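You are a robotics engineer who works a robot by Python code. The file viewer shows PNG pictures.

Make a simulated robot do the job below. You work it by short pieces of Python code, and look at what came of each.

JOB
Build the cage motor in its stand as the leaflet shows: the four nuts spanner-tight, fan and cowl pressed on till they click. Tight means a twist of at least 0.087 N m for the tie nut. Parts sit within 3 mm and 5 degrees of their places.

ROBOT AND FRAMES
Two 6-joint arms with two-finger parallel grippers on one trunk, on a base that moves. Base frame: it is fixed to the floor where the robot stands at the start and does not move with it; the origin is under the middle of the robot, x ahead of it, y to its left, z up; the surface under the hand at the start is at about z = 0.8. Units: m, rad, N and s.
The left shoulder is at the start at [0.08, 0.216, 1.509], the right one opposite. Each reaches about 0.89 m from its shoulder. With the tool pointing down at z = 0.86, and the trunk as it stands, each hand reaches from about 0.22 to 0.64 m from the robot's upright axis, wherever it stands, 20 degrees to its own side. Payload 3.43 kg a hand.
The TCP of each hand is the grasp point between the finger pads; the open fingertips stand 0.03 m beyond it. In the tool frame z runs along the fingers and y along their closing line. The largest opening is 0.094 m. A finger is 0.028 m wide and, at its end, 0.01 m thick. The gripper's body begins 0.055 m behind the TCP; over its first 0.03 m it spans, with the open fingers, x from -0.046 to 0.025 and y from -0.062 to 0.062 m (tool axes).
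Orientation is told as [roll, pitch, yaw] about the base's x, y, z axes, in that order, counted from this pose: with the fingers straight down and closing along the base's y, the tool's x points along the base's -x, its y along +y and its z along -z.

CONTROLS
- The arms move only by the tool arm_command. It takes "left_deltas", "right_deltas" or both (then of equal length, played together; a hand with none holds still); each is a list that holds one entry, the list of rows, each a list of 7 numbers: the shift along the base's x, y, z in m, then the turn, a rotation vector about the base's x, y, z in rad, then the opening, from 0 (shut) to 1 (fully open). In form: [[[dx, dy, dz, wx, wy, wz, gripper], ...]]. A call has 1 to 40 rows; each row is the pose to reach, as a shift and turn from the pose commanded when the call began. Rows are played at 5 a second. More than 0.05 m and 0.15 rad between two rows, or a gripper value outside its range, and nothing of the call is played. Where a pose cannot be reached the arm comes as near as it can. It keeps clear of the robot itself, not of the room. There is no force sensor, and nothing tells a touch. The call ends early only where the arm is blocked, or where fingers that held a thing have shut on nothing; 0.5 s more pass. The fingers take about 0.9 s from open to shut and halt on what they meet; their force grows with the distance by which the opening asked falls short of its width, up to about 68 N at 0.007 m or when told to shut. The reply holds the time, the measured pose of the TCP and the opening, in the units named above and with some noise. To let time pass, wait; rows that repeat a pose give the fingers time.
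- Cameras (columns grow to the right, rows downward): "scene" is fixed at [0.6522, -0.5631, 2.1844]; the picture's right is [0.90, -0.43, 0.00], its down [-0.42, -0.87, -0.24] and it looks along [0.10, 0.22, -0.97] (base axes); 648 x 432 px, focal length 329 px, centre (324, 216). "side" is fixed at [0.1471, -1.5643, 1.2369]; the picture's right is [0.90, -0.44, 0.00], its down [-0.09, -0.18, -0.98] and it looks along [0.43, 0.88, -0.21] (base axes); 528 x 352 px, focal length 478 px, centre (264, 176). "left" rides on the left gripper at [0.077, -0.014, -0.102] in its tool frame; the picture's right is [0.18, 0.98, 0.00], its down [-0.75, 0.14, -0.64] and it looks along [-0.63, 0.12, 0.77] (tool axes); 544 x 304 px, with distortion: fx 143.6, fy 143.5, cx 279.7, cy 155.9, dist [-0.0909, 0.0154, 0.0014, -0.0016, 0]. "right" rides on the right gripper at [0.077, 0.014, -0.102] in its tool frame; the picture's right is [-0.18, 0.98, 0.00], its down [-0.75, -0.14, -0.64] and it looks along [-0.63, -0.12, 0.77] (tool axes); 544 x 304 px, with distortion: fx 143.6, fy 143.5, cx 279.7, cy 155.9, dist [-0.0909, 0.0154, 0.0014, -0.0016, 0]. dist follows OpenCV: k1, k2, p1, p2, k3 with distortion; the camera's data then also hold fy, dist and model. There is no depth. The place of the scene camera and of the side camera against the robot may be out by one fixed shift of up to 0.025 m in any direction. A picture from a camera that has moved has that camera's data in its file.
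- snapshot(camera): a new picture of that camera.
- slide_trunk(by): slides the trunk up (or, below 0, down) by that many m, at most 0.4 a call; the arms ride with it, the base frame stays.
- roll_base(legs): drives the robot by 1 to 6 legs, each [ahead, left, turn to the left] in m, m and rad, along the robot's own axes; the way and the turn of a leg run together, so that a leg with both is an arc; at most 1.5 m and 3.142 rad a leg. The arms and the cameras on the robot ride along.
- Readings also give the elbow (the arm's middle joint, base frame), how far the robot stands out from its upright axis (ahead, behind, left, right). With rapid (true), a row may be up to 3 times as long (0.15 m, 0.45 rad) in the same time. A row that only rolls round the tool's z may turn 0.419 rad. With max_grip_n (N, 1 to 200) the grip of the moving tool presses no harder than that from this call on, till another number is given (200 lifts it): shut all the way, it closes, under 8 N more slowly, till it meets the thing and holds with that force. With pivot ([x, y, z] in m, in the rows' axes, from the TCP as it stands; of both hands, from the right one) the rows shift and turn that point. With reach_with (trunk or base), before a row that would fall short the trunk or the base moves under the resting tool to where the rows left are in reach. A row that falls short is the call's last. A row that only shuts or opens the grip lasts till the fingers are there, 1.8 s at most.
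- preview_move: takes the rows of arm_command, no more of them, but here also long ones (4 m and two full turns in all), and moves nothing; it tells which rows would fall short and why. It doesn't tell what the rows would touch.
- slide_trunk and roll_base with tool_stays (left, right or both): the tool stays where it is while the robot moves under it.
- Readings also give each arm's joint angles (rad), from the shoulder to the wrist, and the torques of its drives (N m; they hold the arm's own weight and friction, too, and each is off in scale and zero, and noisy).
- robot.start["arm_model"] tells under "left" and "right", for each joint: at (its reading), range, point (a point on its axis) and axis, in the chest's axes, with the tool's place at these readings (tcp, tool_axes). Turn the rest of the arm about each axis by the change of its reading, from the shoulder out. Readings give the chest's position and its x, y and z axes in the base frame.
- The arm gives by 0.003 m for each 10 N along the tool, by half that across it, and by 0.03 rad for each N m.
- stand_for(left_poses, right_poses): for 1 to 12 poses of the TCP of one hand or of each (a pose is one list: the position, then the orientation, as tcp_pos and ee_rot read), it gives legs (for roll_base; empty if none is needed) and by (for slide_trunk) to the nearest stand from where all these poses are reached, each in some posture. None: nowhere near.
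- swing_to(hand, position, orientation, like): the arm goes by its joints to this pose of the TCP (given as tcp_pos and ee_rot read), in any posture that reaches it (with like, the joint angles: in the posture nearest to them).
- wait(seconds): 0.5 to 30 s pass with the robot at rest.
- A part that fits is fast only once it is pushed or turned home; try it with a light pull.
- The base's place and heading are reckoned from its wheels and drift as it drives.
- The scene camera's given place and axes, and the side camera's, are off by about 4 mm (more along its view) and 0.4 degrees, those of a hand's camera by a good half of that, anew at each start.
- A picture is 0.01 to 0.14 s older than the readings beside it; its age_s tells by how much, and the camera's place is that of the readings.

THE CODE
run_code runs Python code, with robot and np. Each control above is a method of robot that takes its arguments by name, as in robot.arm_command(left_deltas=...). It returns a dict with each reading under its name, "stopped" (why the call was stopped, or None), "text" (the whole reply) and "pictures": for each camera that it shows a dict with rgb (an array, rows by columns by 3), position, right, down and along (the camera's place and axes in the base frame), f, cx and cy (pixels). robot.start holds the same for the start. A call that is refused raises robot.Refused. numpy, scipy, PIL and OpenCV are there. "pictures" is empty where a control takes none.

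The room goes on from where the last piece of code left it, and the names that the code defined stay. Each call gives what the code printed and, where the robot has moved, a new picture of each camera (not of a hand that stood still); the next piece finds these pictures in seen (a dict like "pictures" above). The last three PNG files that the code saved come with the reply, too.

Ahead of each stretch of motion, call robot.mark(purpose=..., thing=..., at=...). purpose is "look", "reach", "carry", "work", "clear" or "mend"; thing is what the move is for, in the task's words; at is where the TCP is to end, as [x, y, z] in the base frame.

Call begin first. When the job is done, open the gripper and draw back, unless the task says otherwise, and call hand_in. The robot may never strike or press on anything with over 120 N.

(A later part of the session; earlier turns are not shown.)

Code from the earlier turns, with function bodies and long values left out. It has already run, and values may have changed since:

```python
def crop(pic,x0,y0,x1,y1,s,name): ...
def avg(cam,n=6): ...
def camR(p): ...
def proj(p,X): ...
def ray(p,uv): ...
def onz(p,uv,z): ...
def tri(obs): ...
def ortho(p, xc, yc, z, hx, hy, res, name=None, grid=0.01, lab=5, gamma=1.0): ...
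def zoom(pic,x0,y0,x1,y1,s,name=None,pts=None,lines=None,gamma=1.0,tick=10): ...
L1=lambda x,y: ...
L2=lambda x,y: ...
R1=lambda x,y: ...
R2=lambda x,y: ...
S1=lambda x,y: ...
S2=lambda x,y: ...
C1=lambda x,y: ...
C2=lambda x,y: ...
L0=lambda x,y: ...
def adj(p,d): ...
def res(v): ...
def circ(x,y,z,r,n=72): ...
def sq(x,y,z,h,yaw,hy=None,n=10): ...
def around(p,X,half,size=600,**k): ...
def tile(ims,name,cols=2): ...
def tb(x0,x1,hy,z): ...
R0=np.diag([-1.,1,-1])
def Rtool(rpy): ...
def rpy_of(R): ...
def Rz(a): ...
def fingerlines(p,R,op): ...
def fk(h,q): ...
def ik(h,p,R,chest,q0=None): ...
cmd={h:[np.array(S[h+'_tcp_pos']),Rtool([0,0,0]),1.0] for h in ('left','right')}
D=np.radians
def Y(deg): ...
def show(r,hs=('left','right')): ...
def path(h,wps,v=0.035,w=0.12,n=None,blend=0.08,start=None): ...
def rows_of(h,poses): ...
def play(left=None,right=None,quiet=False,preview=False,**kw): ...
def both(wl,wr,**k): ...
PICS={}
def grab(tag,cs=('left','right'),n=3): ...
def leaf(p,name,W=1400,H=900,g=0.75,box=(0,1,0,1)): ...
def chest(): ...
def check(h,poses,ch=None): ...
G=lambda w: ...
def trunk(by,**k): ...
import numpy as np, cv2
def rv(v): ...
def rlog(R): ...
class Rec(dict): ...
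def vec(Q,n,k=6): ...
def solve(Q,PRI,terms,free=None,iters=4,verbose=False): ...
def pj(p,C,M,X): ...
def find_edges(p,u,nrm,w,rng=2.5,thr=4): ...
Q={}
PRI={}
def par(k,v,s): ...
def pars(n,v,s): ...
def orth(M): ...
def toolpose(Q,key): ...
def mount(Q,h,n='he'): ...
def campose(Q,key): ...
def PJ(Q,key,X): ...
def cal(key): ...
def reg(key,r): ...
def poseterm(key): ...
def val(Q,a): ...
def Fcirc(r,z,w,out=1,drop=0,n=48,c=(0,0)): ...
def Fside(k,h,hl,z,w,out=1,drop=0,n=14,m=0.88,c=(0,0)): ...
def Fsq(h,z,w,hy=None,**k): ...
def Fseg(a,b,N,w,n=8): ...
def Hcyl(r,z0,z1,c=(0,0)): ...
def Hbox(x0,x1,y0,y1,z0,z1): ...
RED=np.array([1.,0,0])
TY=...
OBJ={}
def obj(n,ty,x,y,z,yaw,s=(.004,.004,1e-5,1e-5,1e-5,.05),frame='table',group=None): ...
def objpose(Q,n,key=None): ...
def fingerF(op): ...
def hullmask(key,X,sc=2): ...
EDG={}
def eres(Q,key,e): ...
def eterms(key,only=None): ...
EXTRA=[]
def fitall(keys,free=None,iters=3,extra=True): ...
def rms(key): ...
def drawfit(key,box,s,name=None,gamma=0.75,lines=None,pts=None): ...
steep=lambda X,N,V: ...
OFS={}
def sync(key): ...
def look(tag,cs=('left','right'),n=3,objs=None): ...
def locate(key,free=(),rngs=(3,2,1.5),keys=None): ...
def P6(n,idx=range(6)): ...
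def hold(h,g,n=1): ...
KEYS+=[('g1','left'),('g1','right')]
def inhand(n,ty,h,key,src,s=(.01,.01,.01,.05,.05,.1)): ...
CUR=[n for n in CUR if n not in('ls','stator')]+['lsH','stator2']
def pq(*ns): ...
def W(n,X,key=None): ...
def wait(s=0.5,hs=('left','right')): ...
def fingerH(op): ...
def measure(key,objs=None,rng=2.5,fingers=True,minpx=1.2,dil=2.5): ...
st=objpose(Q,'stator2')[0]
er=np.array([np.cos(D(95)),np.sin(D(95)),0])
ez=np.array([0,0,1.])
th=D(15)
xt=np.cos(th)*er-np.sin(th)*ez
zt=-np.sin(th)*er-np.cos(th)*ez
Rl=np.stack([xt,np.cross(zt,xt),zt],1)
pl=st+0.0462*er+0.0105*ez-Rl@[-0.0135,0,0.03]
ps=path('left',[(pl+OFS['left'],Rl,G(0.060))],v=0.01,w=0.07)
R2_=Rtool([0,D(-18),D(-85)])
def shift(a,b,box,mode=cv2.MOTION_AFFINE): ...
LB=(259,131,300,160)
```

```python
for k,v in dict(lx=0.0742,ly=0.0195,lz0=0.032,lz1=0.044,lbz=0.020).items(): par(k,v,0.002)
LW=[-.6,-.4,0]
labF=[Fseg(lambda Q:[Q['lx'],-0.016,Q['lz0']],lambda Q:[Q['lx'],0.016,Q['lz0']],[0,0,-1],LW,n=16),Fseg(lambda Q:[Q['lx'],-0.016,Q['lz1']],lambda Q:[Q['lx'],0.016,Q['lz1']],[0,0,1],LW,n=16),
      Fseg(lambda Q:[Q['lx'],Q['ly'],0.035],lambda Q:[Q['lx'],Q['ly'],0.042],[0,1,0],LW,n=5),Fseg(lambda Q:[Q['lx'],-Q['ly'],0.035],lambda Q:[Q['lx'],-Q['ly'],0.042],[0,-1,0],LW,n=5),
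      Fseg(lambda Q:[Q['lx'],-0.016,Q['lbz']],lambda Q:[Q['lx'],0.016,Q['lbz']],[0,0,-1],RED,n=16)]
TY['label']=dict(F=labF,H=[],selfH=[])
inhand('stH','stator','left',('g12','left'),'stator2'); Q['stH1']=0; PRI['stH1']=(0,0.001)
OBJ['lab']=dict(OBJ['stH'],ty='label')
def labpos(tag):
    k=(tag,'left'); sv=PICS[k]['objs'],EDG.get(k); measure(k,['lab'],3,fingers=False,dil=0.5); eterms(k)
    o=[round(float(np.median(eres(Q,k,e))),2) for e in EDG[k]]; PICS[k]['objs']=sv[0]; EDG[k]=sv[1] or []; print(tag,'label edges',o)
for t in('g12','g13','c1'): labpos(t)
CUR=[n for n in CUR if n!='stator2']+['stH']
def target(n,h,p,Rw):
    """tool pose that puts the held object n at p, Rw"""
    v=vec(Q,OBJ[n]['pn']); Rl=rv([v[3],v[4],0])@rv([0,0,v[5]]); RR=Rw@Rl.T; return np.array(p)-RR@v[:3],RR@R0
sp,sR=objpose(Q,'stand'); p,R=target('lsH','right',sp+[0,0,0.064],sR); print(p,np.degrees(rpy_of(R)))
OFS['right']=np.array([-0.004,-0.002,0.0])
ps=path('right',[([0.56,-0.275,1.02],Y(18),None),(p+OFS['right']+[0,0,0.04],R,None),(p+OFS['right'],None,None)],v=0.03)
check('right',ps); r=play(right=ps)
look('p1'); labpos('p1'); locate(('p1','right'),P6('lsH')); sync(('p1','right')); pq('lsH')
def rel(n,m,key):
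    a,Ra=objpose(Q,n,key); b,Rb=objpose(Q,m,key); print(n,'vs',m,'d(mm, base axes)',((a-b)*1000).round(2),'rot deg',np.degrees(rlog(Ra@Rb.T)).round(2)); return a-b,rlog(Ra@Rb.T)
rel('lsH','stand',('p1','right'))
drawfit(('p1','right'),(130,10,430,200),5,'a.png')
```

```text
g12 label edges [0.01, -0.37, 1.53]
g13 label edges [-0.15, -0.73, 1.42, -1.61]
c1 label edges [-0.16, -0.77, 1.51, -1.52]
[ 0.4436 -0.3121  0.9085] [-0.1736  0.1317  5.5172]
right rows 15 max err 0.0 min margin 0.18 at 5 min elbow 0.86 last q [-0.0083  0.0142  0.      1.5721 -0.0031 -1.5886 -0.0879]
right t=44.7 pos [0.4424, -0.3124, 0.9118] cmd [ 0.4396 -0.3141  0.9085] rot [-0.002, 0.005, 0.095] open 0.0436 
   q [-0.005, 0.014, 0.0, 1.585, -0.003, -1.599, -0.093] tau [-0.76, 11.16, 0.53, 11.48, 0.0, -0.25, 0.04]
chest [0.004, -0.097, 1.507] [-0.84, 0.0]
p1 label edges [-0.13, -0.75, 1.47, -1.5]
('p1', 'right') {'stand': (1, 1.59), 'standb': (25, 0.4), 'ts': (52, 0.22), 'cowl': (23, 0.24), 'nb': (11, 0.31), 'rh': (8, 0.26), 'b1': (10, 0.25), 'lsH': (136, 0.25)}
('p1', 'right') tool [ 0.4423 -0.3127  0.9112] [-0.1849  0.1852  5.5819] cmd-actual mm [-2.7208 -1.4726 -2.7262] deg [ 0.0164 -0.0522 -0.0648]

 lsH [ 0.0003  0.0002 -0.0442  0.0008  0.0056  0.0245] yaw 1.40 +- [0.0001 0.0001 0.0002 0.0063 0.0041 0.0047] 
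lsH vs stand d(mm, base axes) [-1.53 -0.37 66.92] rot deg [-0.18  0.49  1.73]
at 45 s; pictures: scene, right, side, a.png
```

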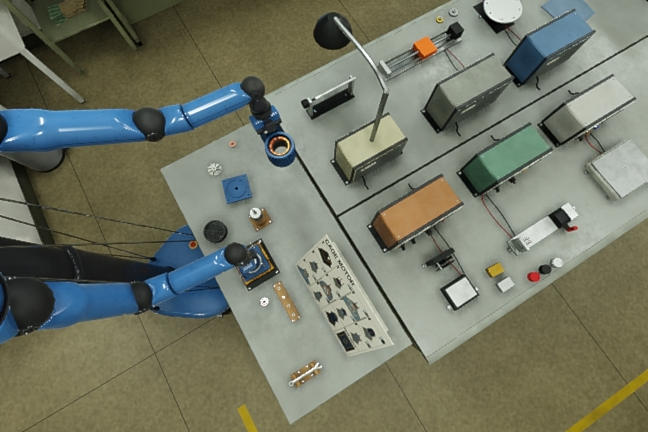

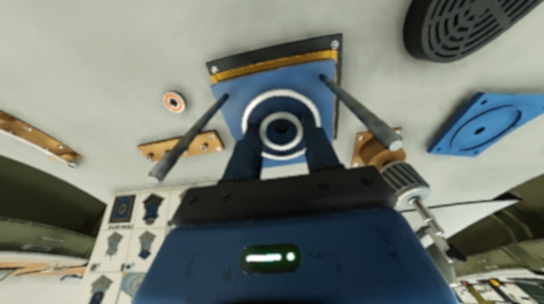

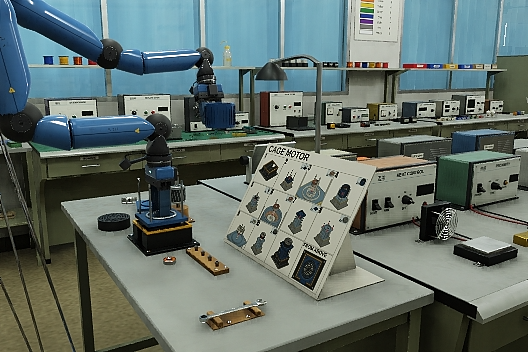

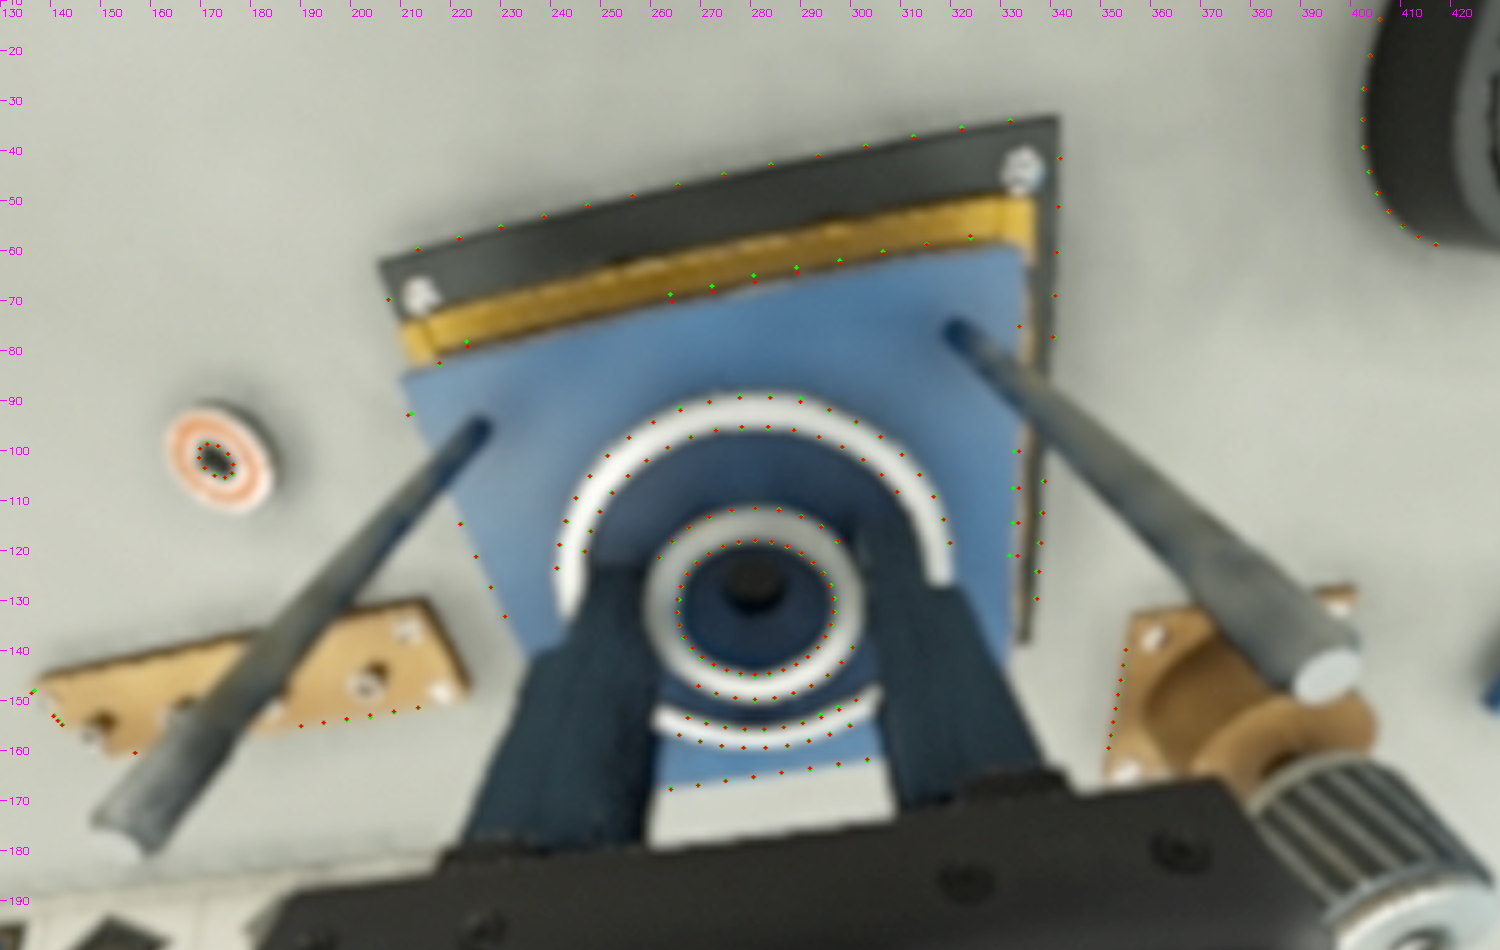

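```python
TY['ls']['F'][:4]=Fsq('ph','pz',[.9,0,-.5],drop='pz')
for t in ('g3','c1','p1'):
    PICS[t,'right']['objs']=CUR if t!='g3' else PICS[t,'right']['objs']
    locate((t,'right'),P6('lsH')); pq('lsH')
rel('lsH','stand',('p1','right'))
k=('p1','right')
Ls=[W('stand',sq(0,0,Q['yz'],Q['yo'],0)),W('stand',sq(0,0,Q['yz'],Q['yi'],0)),W('lsH',sq(0,0,0.007,0.056,0),k)]+[W('lsH',[[a*.044,b*.044,z] for z in np.linspace(0.007,0.109,8)],k) for a in (-1,) for b in (1,-1)]
drawfit(k,(130,10,430,200),5,'a.png',lines=Ls)
```

```text
('g3', 'right') {'rh': (11, 0.22), 'lsH': (141, 0.28), 'stg2': (14, 1.36)}

 lsH [ 0.0006  0.     -0.0445  0.0039 -0.0032 -0.0013] yaw -0.07 +- [0.0001 0.0001 0.0002 0.006  0.0039 0.0053] 
('c1', 'right') {'ts': (56, 0.14), 'rh': (18, 0.17), 'b2': (6, 0.23), 'lsH': (139, 0.29), 'stH': (20, 1.11)}

 lsH [ 0.0008 -0.0001 -0.0448  0.0021 -0.0089 -0.0022] yaw -0.13 +- [0.0001 0.0001 0.0002 0.0057 0.0041 0.0043] 
('p1', 'right') {'stand': (5, 1.71), 'standb': (25, 0.36), 'ts': (52, 0.22), 'cowl': (23, 0.26), 'nb': (11, 0.33), 'rh': (9, 0.29), 'b1': (10, 0.25), 'lsH': (142, 0.26)}

 lsH [ 0.0004  0.0001 -0.0443 -0.0016  0.0054  0.0211] yaw 1.21 +- [0.0001 0.0001 0.0002 0.0061 0.0038 0.0041] 
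lsH vs stand d(mm, base axes) [-1.46 -0.4  66.86] rot deg [-0.32  0.48  1.55]
at 45 s; pictures: a.png
```

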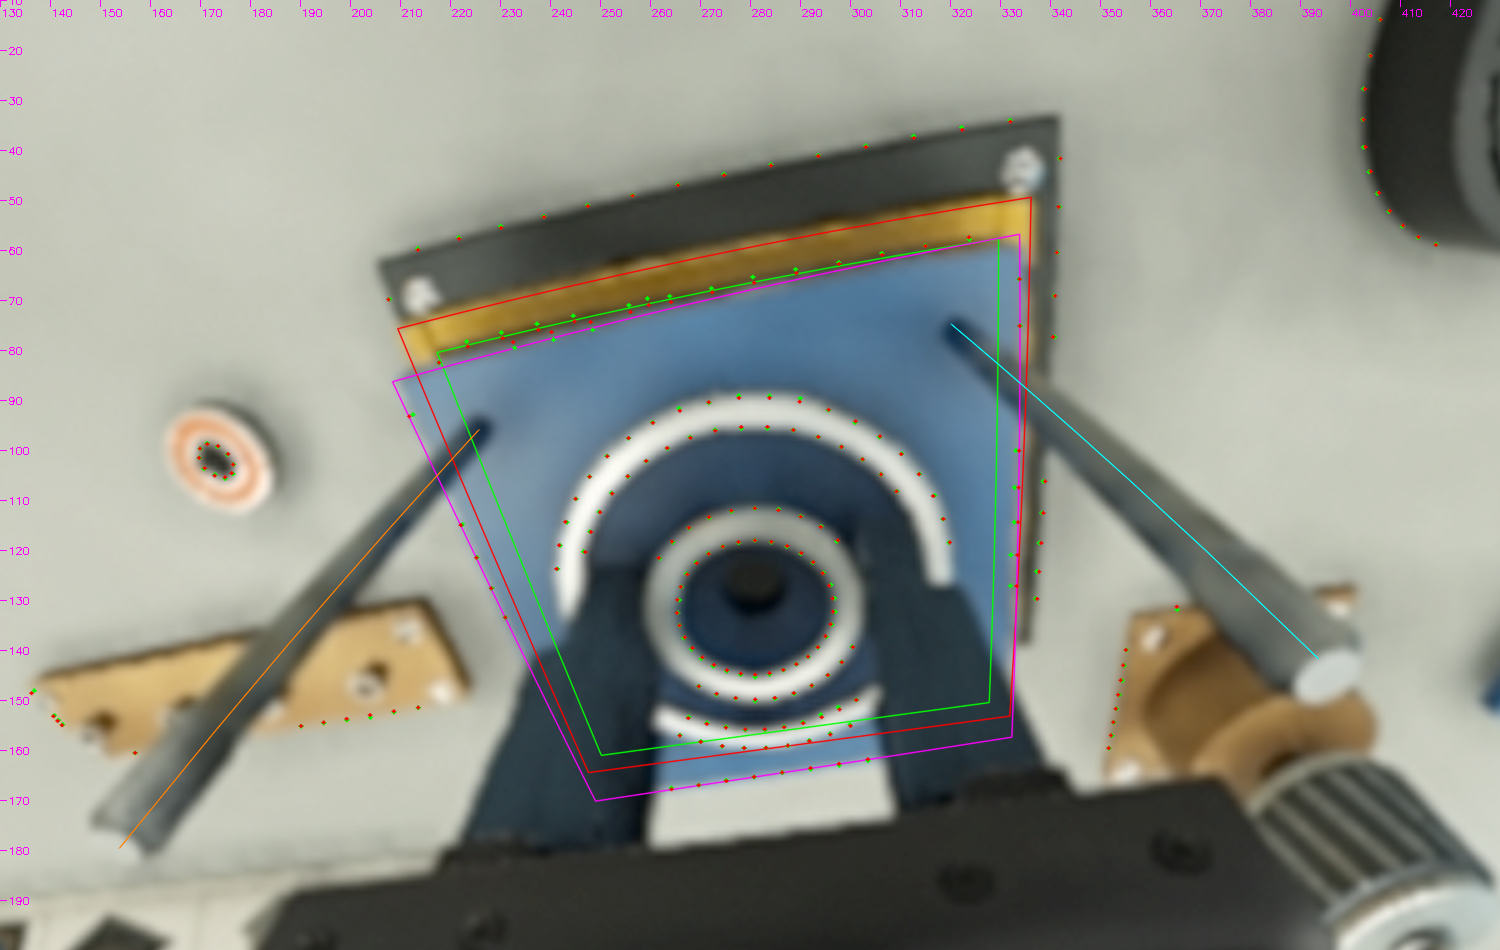

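```python
def ptterm(key,n,Xf,uv,s=0.4):
    def f(Q):
        t,R=objpose(Q,n,key); return (PJ(Q,key,(R@np.array(Xf(Q))+t)[None])[0]-uv)/s
    return (f,3.0)
par('rodz',0.11,0.003)
for t in ('g3','c1','p1'):
    EXTRA.append(ptterm((t,'right'),'lsH',lambda Q:[-Q['hs'],Q['hs'],Q['rodz']],np.array([395.6,145.1])))
    EXTRA.append(ptterm((t,'right'),'lsH',lambda Q:[-Q['hs'],-Q['hs'],Q['rodz']],np.array([153.0,179.3])))
PICS['p1','right']['skip']=[('lsH',1),('lsH',2),'stH','stand']; PICS['c1','right']['skip']=['stH']; PICS['g3','right']['skip']=['stg2']
PICS['c1','left']['objs']=CUR; PICS['c1','left']['skip']=['stH','lsH']
KEYS+=[('g3','right'),('c1','right'),('p1','right'),('c1','left')]
for k in KEYS: measure(k,None,2 if k[1] in cmd else 1.5)
SD=fitall(KEYS,iters=4)
pq('heleft','heright','stand','lsH','ts','cowl','b1','b2','nb','rh'); pq(*'zt yi yo yz ph pz ro ri rz bo bi boz tz so si sz co cz rodz fz fw fdy'.split())
k=('p1','right'); sync(k); d,w=rel('lsH','stand',k)
def corrected(h,d,w,piv):
    """command pose after undoing error d (shift) and w (turn about the point piv)"""
    Rw=rv(-np.array(w)); t=cmd[h][0]-OFS[h]
    return piv+Rw@(t-piv)-d+OFS[h],Rw@cmd[h][1]
```

```text
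heleft [-0.0014 -0.0004 -0.0015  0.0022 -0.0017 -0.0043] yaw -0.25 +- [0.0003 0.0002 0.0006 0.0008 0.0012 0.0009] 
 heright [-0.0029 -0.0014  0.0015  0.0017  0.0006  0.0006] yaw 0.03 +- [0.0003 0.0002 0.0006 0.0008 0.0011 0.0009] 
 stand [ 0.4437 -0.3121  0.     -0.      0.      0.0916] yaw 5.25 +- [0.0003 0.0002 0.     0.     0.     0.0013] 
 lsH [ 0.0007  0.0001 -0.0442  0.0005  0.0024  0.0027] yaw 0.16 +- [0.0003 0.0001 0.0006 0.0015 0.0018 0.0016] 
 ts [ 0.4999  0.0259 -0.     -0.      0.     -0.1601] yaw -9.18 +- [0.0003 0.0002 0.     0.     0.     0.0014] 
 cowl [ 0.3468 -0.1142 -0.      0.      0.      0.    ] yaw 0.00 +- [0.0003 0.0003 0.     0.     0.     0.    ] 
 b1 [ 0.4203 -0.4699 -0.      0.      0.      0.    ] yaw 0.00 +- [0.0004 0.0004 0.     0.     0.     0.    ] 
 b2 [ 0.5633  0.2387  0.     -0.     -0.     -0.    ] yaw -0.00 +- [0.0006 0.0008 0.     0.     0.     0.    ] 
 nb [ 0.5015 -0.5076 -0.      0.      0.      0.0895] yaw 5.13 +- [0.0004 0.0007 0.     0.     0.     0.0024] 
 rh [ 0.5382 -0.1426  0.      0.      0.      0.098 ] yaw 5.61 +- [0.0002 0.0002 0.     0.     0.     0.0035] 
zt 0.8004 +-0.0006; yi 0.0564 +-0.0003; yo 0.0624 +-0.0003; yz 0.0542 +-0.0003; ph 0.0556 +-0.0002; pz 0.0073 +-0.0004; ro 0.0406 +-0.0001; ri 0.0366 +-0.0001; rz 0.0125 +-0.0003; bo 0.0219 +-0.0001; bi 0.0170 +-0.0001; boz 0.0176 +-0.0003; tz 0.0185 +-0.0002; so 0.0502 +-0.0002; si 0.0423 +-0.0002; sz 0.0775 +-0.0002; co 0.0476 +-0.0002; cz 0.0278 +-0.0003; rodz 0.1101 +-0.0004; fz 0.0298 +-0.0005; fw 0.0136 +-0.0002; fdy 0.0008 +-0.0003; 
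('p1', 'right') tool [ 0.4421 -0.3127  0.9112] [-0.1676  0.2181  5.5417] cmd-actual mm [-2.5402 -1.4956 -2.761 ] deg [ 0.0024 -0.0866 -0.0245]
lsH vs stand d(mm, base axes) [-1.11 -0.45 66.61] rot deg [-0.17  0.34  0.45]
at 45 s; pictures: none, as the robot has not moved
```

```python
piv=objpose(Q,'lsH',k)[0]
p,R=corrected('right',d-[0,0,0.0485],w*0.8,piv)
ps=path('right',[(p+[0,0,0.009],R,None),(p,None,None)],v=0.004,blend=0)
r=play(right=ps)
look('p2',('right','left','side')); labpos('p2'); k=('p2','right'); PICS[k]['skip']=['stH','lsH']; locate(k); sync(k); rel('lsH','stand',k)
Ls=[W('stand',sq(0,0,Q['yz'],Q['yo'],0))]
drawfit(k,(130,10,430,200),5,'a.png',lines=Ls); zoom(PICS['p2','side'],120,200,210,260,14,'b.png',gamma=0.6)
```

```text
right t=46.2 pos [0.4427, -0.3114, 0.8975] cmd [ 0.4405 -0.3138  0.8903] rot [-0.001, -0.005, 0.087] open 0.0436 
   q [-0.003, 0.014, 0.0, 1.541, 0.0, -1.548, -0.086] tau [-0.1, 6.37, 0.49, 5.93, 0.27, -0.13, -0.02]
chest [0.0042, -0.0979, 1.5089] [-0.84, 0.0]
p2 label edges [-0.06, -0.84, 1.38, -1.45]
('p2', 'right') {'stand': (4, 1.0), 'standb': (26, 0.25), 'ts': (51, 0.19), 'cowl': (20, 0.18), 'nb': (10, 0.09), 'rh': (7, 0.64), 'b1': (10, 0.21)}
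('p2', 'right') tool [ 0.442  -0.3116  0.8984] [-0.0772 -0.3204  5.0424] cmd-actual mm [-1.5134 -2.2199 -8.0054] deg [0.0016 0.1664 0.1153]
lsH vs stand d(mm, base axes) [-0.83  0.72 53.75] rot deg [-0.03 -0.18 -0.05]
at 46 s; pictures: scene, right, side, a.png, b.png
```

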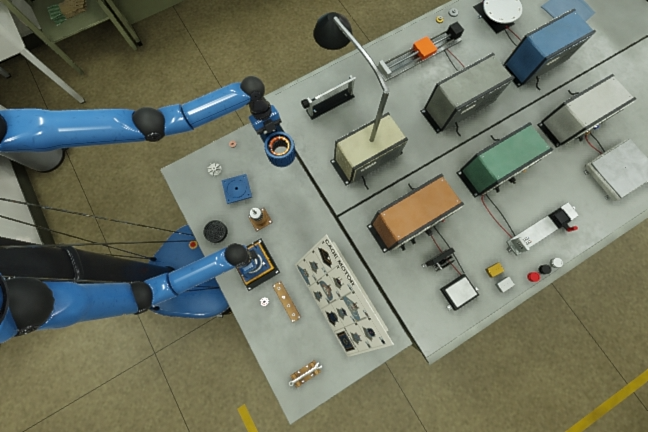

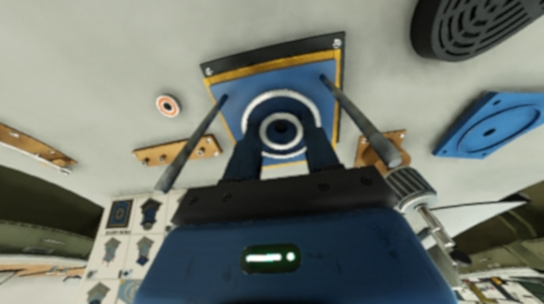

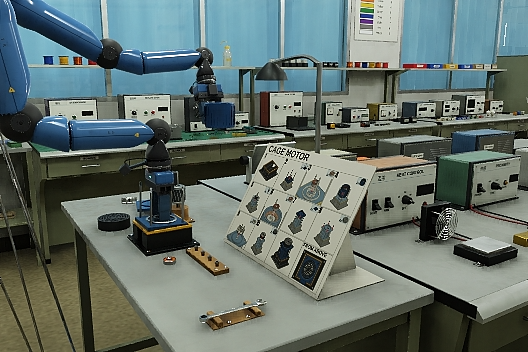

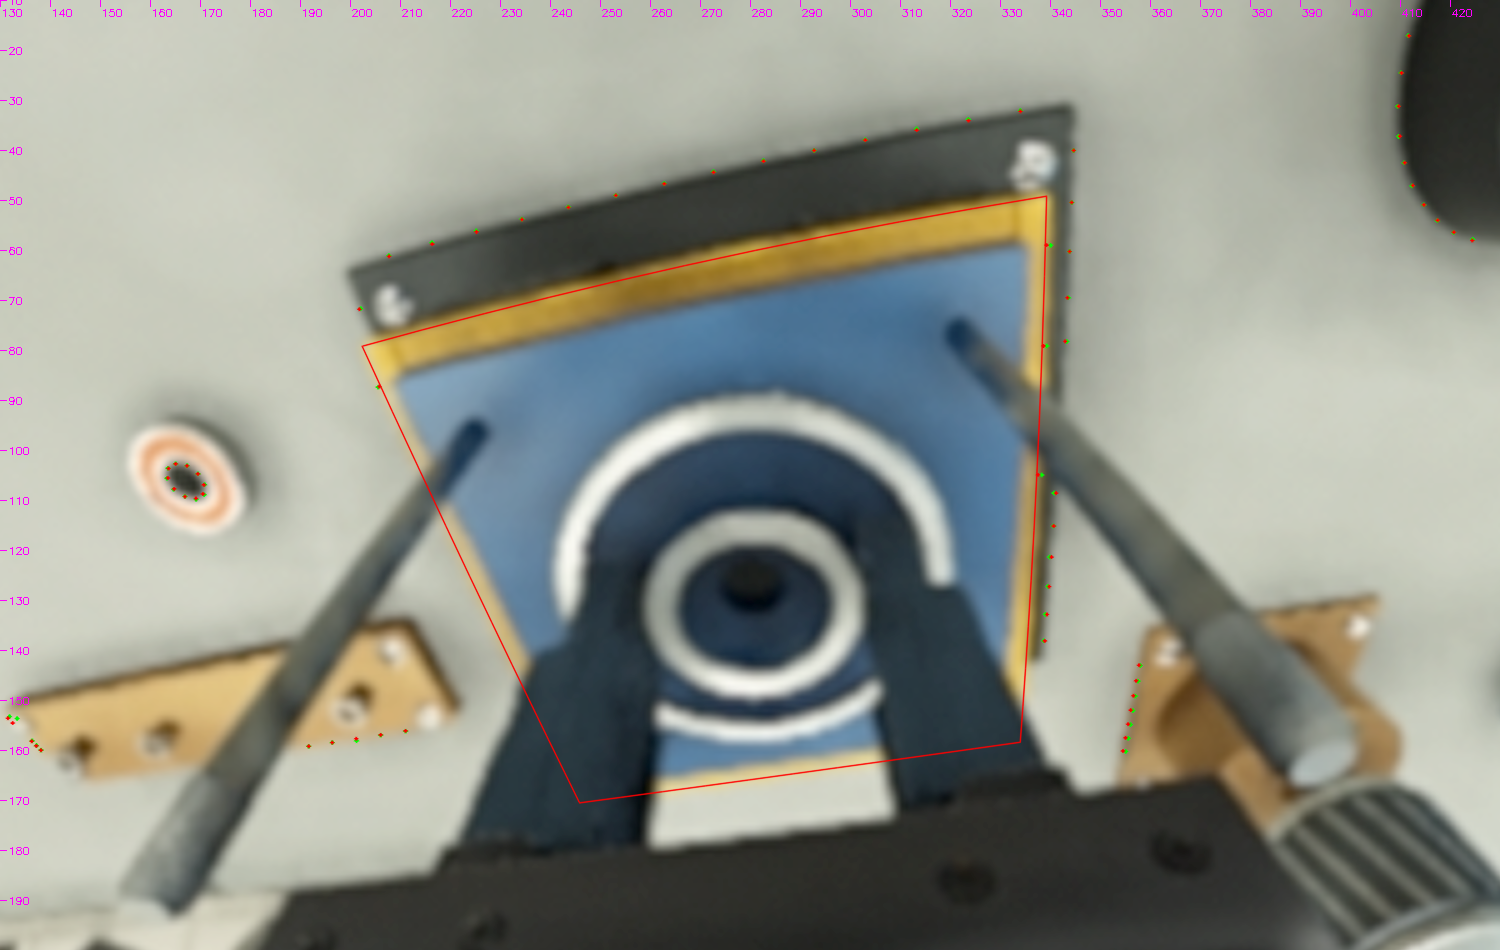

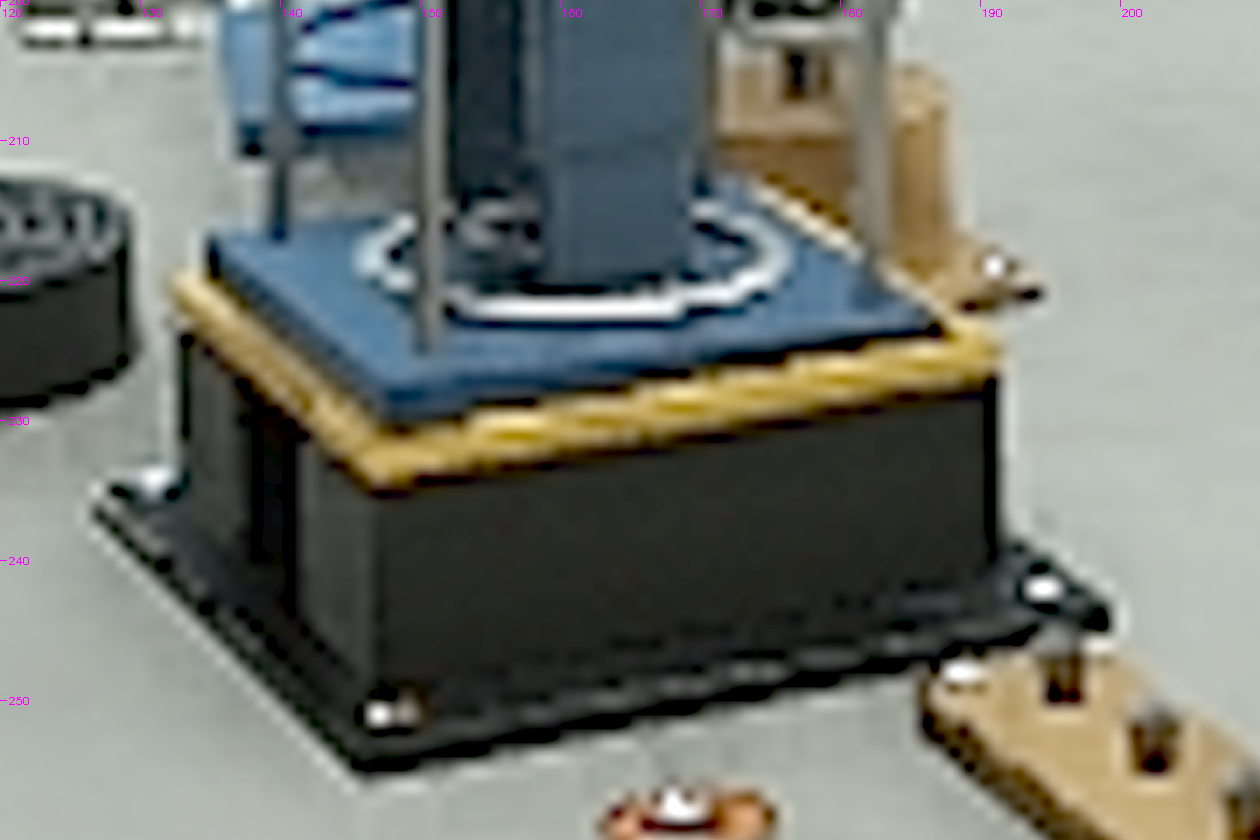

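```python
c=cmd['right'][0]
r=play(right=[(c+[0.001,-0.0004,0.002],cmd['right'][1],cmd['right'][2]),(c+[0.0022,-0.0007,0.002],cmd['right'][1],cmd['right'][2]),(c+[0.0022,-0.0007,0.0],cmd['right'][1],cmd['right'][2])])
look('p3',('right','side')); k=('p3','right'); PICS[k]['skip']=['stH','stand',('lsH',1),('lsH',2)]; locate(k,P6('lsH',(0,1,2,3,4))); sync(k); rel('lsH','stand',k)
drawfit(k,(130,10,430,200),5,'a.png',lines=Ls); zoom(PICS['p3','side'],120,200,210,260,14,'b.png',gamma=0.6)
```

```text
right t=47.1 pos [0.4445, -0.3122, 0.8965] cmd [ 0.4427 -0.3145  0.8903] rot [-0.001, 0.0, 0.088] open 0.0436 
   q [-0.003, 0.021, 0.0, 1.527, 0.0, -1.545, -0.086] tau [0.3, 10.48, 0.5, 10.23, 0.18, 0.26, -0.04]
chest [0.0036, -0.0977, 1.5071] [-0.84, 0.0]
Traceback (most recent call last):
  File "code20", line 32, in locate
    for k in ks: measure(k,None,rng)
                 ~~~~~~~^^^^^^^^^^^^
  File "code34", line 12, in measure
    poses={n:objpose(Q,n,key) for n in objs}; h,w=p['rgb'].shape[:2]; Z=np.zeros((h*2,w*2),np.uint8)
             ~~~~~~~^^^^^^^^^
  File "code19", line 44, in objpose
    tt,RR=toolpose(Q,(key[0],o['frame'])); RR=RR@R0; return tt+RR@t,RR@R
          ~~~~~~~~^^^^^^^^^^^^^^^^^^^^^^^
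  File "code18", line 73, in toolpose
    p=PICS[key]; d=vec(Q,'T'+key[0]+key[1]); return p['tp']+d[:3],rv(d[3:])@p['tR']
      ~~~~^^^^^
KeyError: ('p3', 'left')
at 47 s; pictures: scene, right, side
```

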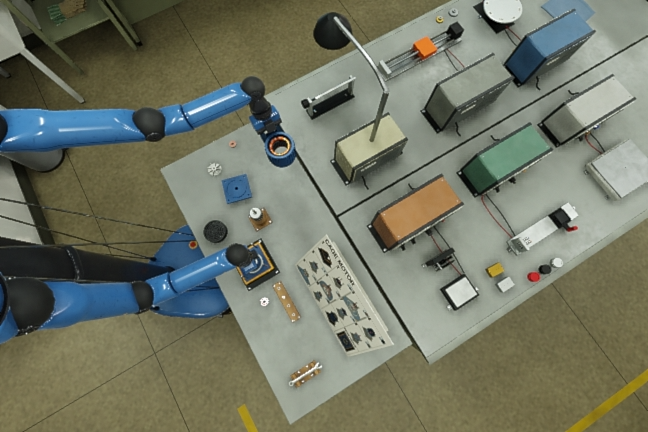

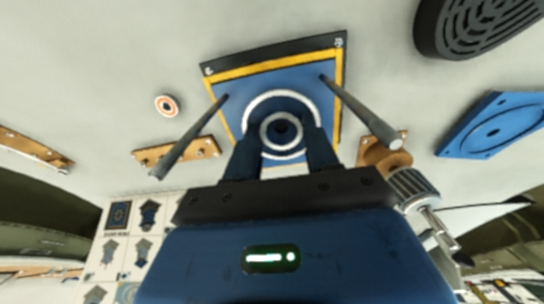

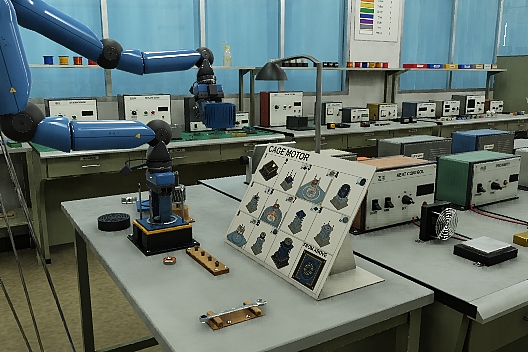

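```python
def toolpose(Q,key):
    if key not in PICS:
        rd=[p['rd'] for kk,p in PICS.items() if kk[0]==key[0] and 'rd' in p][0]; return np.array(rd[key[1]+'_tcp_pos']),Rtool(rd[key[1]+'_ee_rot'])
    p=PICS[key]; d=vec(Q,'T'+key[0]+key[1]); return p['tp']+d[:3],rv(d[3:])@p['tR']
def clone(n,src):
    OBJ[n]=dict(OBJ[src],pn=n,group=n)
    for i in range(6): Q[n+str(i)]=Q[OBJ[src]['pn']+str(i)]; PRI[n+str(i)]=PRI[OBJ[src]['pn']+str(i)]
clone('lsH2','lsH'); k=('p3','right'); PICS[k]['objs']=[n if n!='lsH' else 'lsH2' for n in CUR]
PICS[k]['skip']=['stH','stand',('lsH2',1),('lsH2',2)]; locate(k,P6('lsH2',(0,1,2,3,4))); sync(k); rel('lsH2','stand',k)
drawfit(k,(130,10,430,200),5,'a.png',lines=Ls); zoom(PICS['p3','side'],120,200,210,260,14,'b.png',gamma=0.6)
print(seen['right']['position'],PICS[k]['position'])
```

```text
('p3', 'right') {'standb': (25, 0.18), 'ts': (50, 0.18), 'cowl': (20, 0.22), 'nb': (12, 0.09), 'rh': (8, 0.48), 'b1': (10, 0.38), 'lsH2': (122, 0.26)}
('p3', 'right') tool [ 0.4436 -0.3126  0.8955] [-0.0395  0.0292  5.0524] cmd-actual mm [-0.8808 -1.9183 -5.1441] deg [-0.0048 -0.1853  0.1052]
lsH2 vs stand d(mm, base axes) [ 0.48 -0.31 50.86] rot deg [-0.26  0.47 -0.04]
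[ 0.3659 -0.3051  0.9986] [ 0.3659 -0.3051  0.9986]
at 47 s; pictures: a.png, b.png
```

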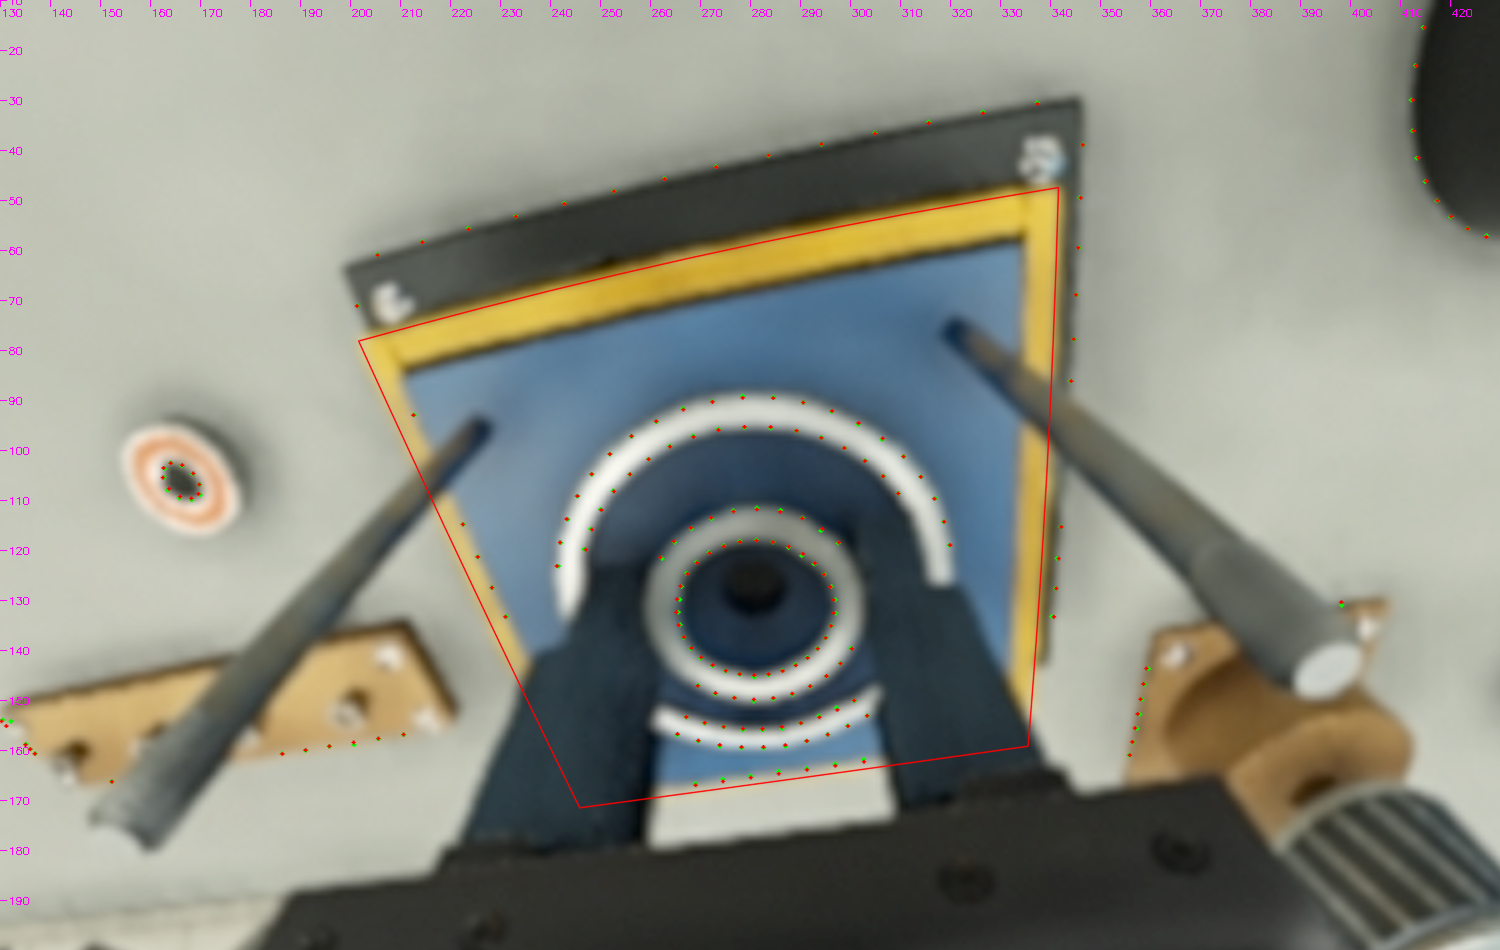

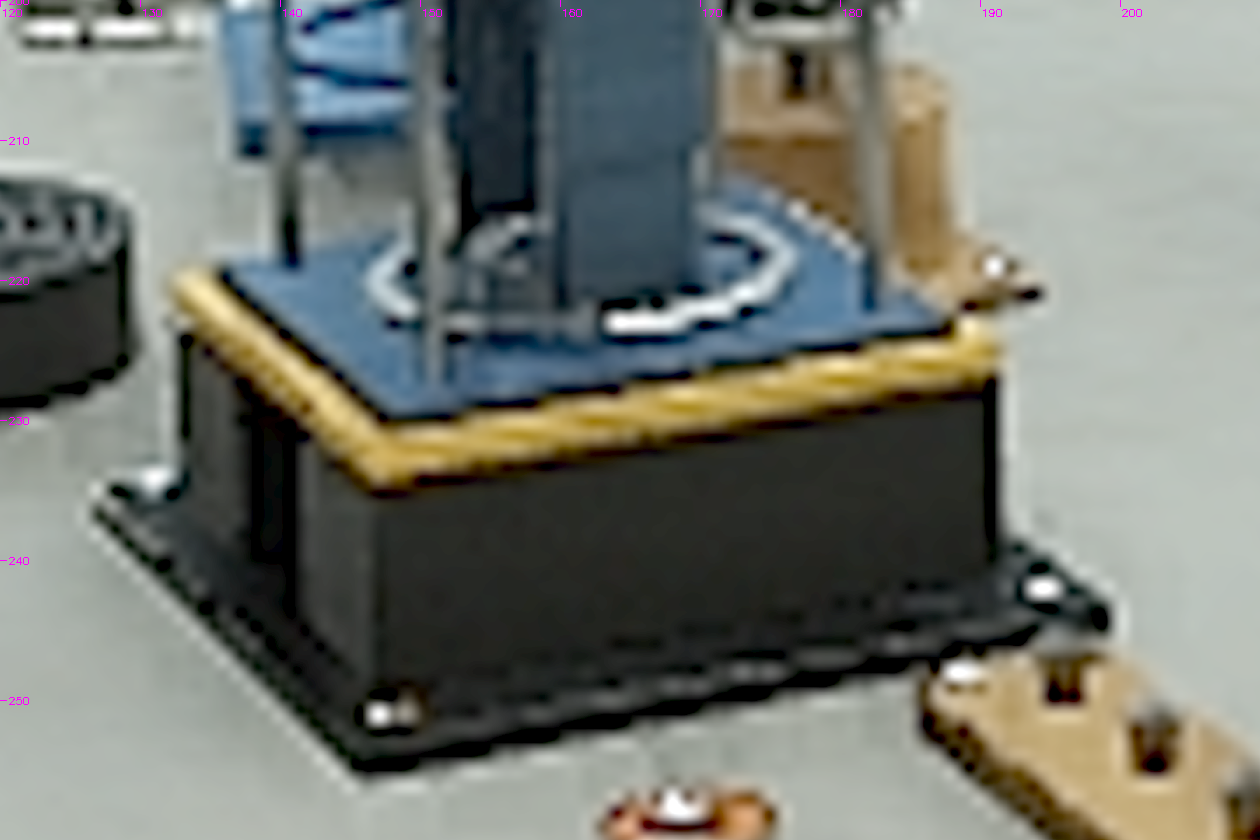

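```python
t_,R_=objpose(Q,'lsH2',('p3','right'))
obj('L','ls',t_[0],t_[1],0.0503,5.2,s=(.001,.001,.001,1e-5,1e-5,.01)); OBJ['L']['layer']=1
CUR=[n for n in CUR if n!='lsH']+['L']
par('bs0',0.009,0.002); par('bs1',0.0135,0.002)
TY['bear']['F']=[Fcirc('bei','bez',-RED,-1,n=16),Fcirc('bs0','bez',[.7,0,-.7],n=24),Fcirc('bs1','bez',[-.7,0,.7],n=32)]
for F in TY['bear']['F']: F['cond']=steep
robot.mark(purpose='clear',thing='lower end shield',at=[0.444,-0.313,0.93])
r=play(right=hold('right',G(0.050)),quiet=True)
b=objpose(Q,'b1')[0]; OFS['right']=np.array([-0.002,-0.0017,-0.003])
robot.mark(purpose='reach',thing='bearing',at=[0.420,-0.470,0.836])
c=cmd['right'][0]
ps=path('right',[(c+[0,0,0.05],None,None),(c+[0.002,-0.085,0.055],None,None),(b+OFS['right']+[0,0,0.11],None,None),(b+OFS['right']+[0,0,0.055],None,G(0.046))],v=0.03)
check('right',ps); r=play(right=ps)
look('b1'); labpos('b1'); k=('b1','right'); PICS[k]['skip']=['stH']; locate(k,P6('b1',(0,1))+['bs0','bs1','bei']); sync(k); pq('b1','bs0','bs1','bei')
b=objpose(Q,'b1')[0]
drawfit(k,(220,70,340,170),10,'a.png',lines=[circ(b[0],b[1],b[2]+0.01,0.016)])
```

```text
right rows 12 max err 0.0 min margin 0.317 at 4 min elbow 1.31 last q [ 0.4299  0.0794  0.      1.3144  0.0005 -1.3913 -0.5199]
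right t=50.9 pos [0.4192, -0.4705, 0.8564] cmd [ 0.4183 -0.4716  0.8524] rot [-0.001, 0.0, 0.087] open 0.0466 
   q [0.435, 0.072, 0.0, 1.34, 0.002, -1.41, -0.524] tau [-0.9, 10.81, 0.43, 9.38, 0.09, -0.15, 0.02]
chest [0.0042, -0.0969, 1.5078] [-0.84, 0.0]
b1 label edges [-0.01, -0.84, 1.26, -1.44]
('b1', 'right') {'standb': (22, 0.31), 'nb': (4, 1.11), 'b1': (72, 0.18), 'L': (28, 1.02), 'fing': (35, 0.15)}
('b1', 'right') tool [ 0.4184 -0.4701  0.8558] [-0.0157 -0.0721  5.0452] cmd-actual mm [-0.1645 -1.4722 -3.3386] deg [-0.0375 -0.0864  0.1124]

 b1 [ 0.42 -0.47 -0.    0.    0.    0.  ] yaw 0.00 +- [0.0002 0.0002 0.     0.     0.     0.    ] bs0 0.0084 +-0.0001; bs1 0.0131 +-0.0001; bei 0.0061 +-0.0002;
at 51 s; pictures: scene, right, side, a.png
```

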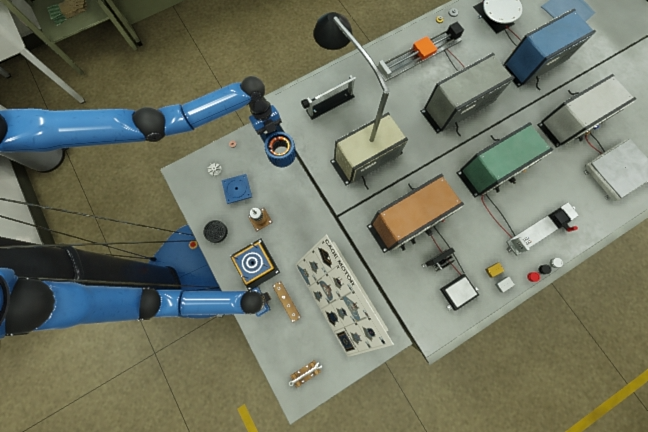

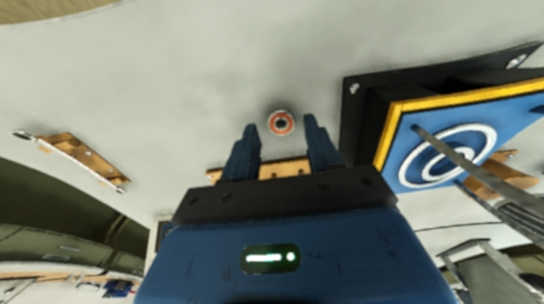

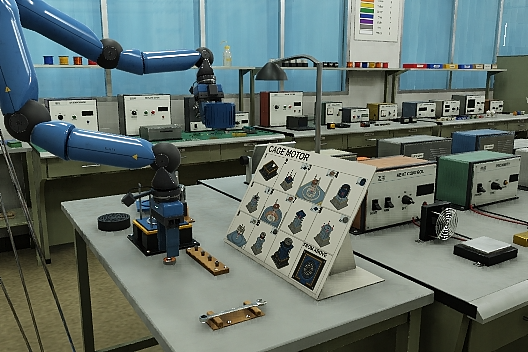

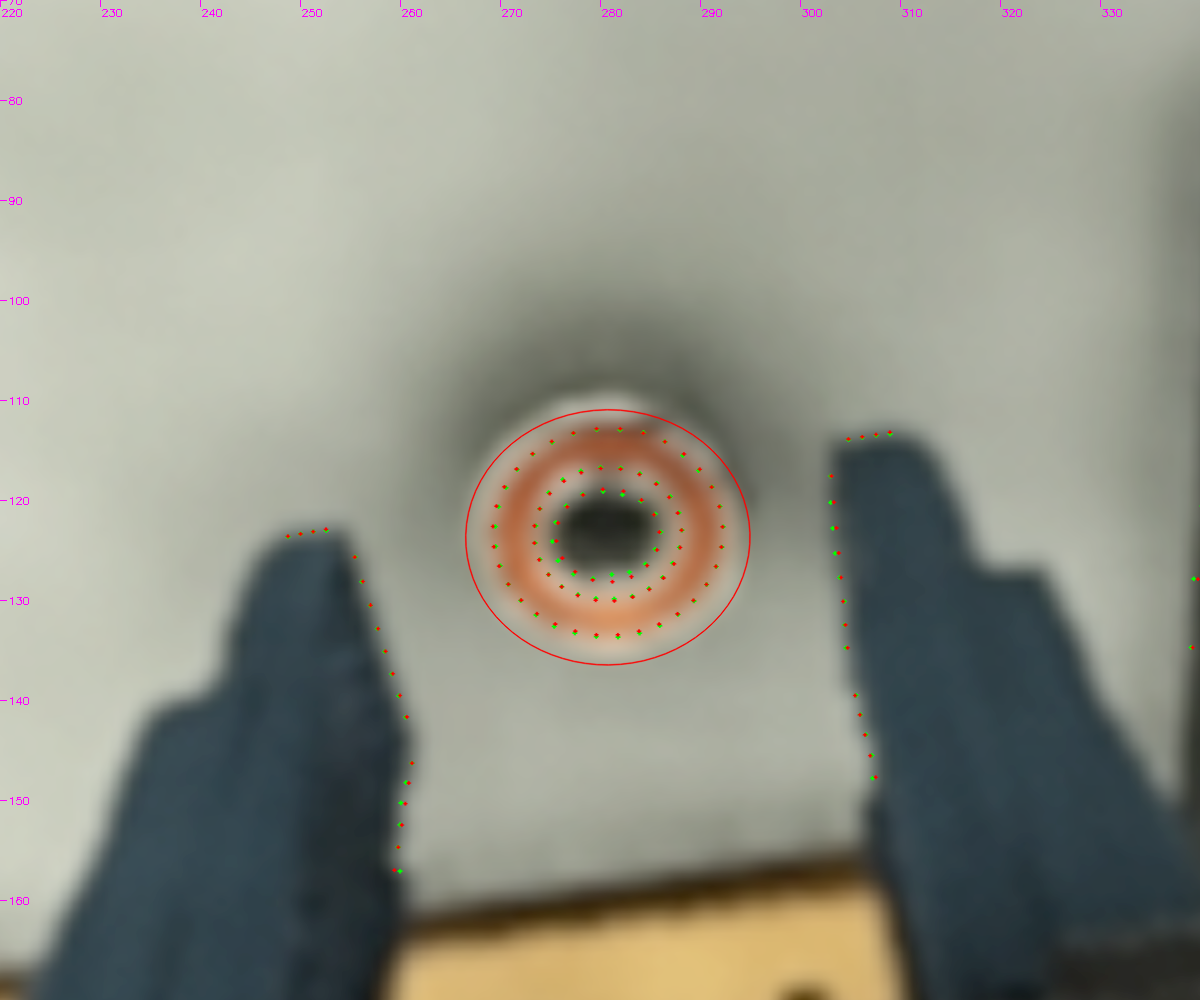

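```python
ps=path('right',[(b+OFS['right']+[0,0,0.0352],None,G(0.040))],v=0.008)
r=play(right=ps+[(ps[-1][0],ps[-1][1],G(0.028))])
look('b2',('right',)); k=('b2','right'); PICS[k]['skip']=['stH','b1']; locate(k); sync(k)
inhand('b1H','bear','right',k,'b1',s=(.003,.003,.001,.02,.02,1e-5)); CUR=[n for n in CUR if n!='b1']+['b1H']; PICS[k]['objs']=CUR; locate(k,P6('b1H')); pq('b1H')
assert 0.029<r['right_opening']<0.034
robot.mark(purpose='carry',thing='bearing',at=[0.444,-0.312,0.899])
Lp=objpose(Q,'L')[0]; p=Lp+[0,0,0.0176+0.007]-Rz(D(5.1))@vec(Q,'b1H')[:3]+[-0.001,-0.0019,-0.0032]
c=cmd['right'][0]
ps=path('right',[(c+[0,0,0.085],None,None),(p+[0.004,-0.085,0.03],None,None),(p+[0,0,0.03],None,None),(p,None,None)],v=0.028)
check('right',ps); r=play(right=ps)
look('b3'); labpos('b3'); k=('b3','right'); PICS[k]['skip']=['stH','stand',('L',2)]; locate(k,P6('b1H')+P6('L',(0,1,5))); sync(k); pq('b1H','L'); d,w=rel('b1H','L',k)
drawfit(k,(190,30,370,190),7,'a.png')
```

```text
right t=53.1 pos [0.4211, -0.4681, 0.8351] cmd [ 0.4198 -0.4715  0.8323] rot [0.003, 0.001, 0.087] open 0.0307 
   q [0.431, 0.098, 0.0, 1.241, 0.003, -1.337, -0.522] tau [-0.05, 11.12, 0.6, 9.01, 0.14, -0.25, 0.0]
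chest [0.0044, -0.0969, 1.5078] [-0.84, 0.0]
('b2', 'right') {'standb': (22, 0.19), 'L': (21, 0.87)}
('b2', 'right') tool [ 0.4205 -0.4686  0.8339] [0.1715 0.0435 5.0472] cmd-actual mm [-0.6648 -2.9408 -1.642 ] deg [-0.2137 -0.2182  0.1102]
('b2', 'right') {'standb': (22, 0.2), 'L': (20, 1.22), 'b1H': (62, 0.29)}

 b1H [-0.0008  0.0001 -0.0333 -0.0059  0.0002 -0.0881] yaw -5.05 +- [0.0005 0.0002 0.0008 0.0169 0.0152 0.    ] 
right rows 12 max err 0.0 min margin 0.343 at 8 min elbow 1.26 last q [-0.0064  0.0249  0.      1.5482 -0.0007 -1.5706 -0.0836]
right t=55.9 pos [0.4462, -0.3135, 0.9075] cmd [ 0.444  -0.3143  0.9054] rot [0.003, 0.002, 0.087] open 0.0307 
   q [0.002, 0.024, 0.0, 1.559, 0.003, -1.581, -0.089] tau [0.3, 9.3, 0.39, 9.6, 0.12, -0.06, 0.01]
chest [0.0045, -0.0986, 1.5079] [-0.84, 0.0]
b3 label edges [-0.07, -0.85, 1.3, -1.44]
('b3', 'right') {'standb': (26, 0.18), 'ts': (52, 0.22), 'cowl': (21, 0.18), 'nb': (14, 0.23), 'rh': (14, 0.3), 'L': (102, 0.22), 'b1H': (62, 0.24)}
('b3', 'right') tool [ 0.4464 -0.3134  0.9071] [0.2113 0.1001 5.0535] cmd-actual mm [-2.4    -0.9213 -1.6398] deg [-0.2483 -0.2782  0.104 ]

 b1H [-0.0007  0.0001 -0.0333 -0.0038 -0.001  -0.0881] yaw -5.05 +- [0.0005 0.0002 0.0007 0.0168 0.0152 0.    ] 
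 L [ 0.4444 -0.3124  0.0503  0.      0.      0.0902] yaw 5.17 +- [0.0001 0.0002 0.     0.     0.     0.0052] 
b1H vs L d(mm, base axes) [ 1.17 -0.85 23.02] rot deg [-0.01  0.04 -5.16]
at 56 s; pictures: scene, right, side, a.png
```

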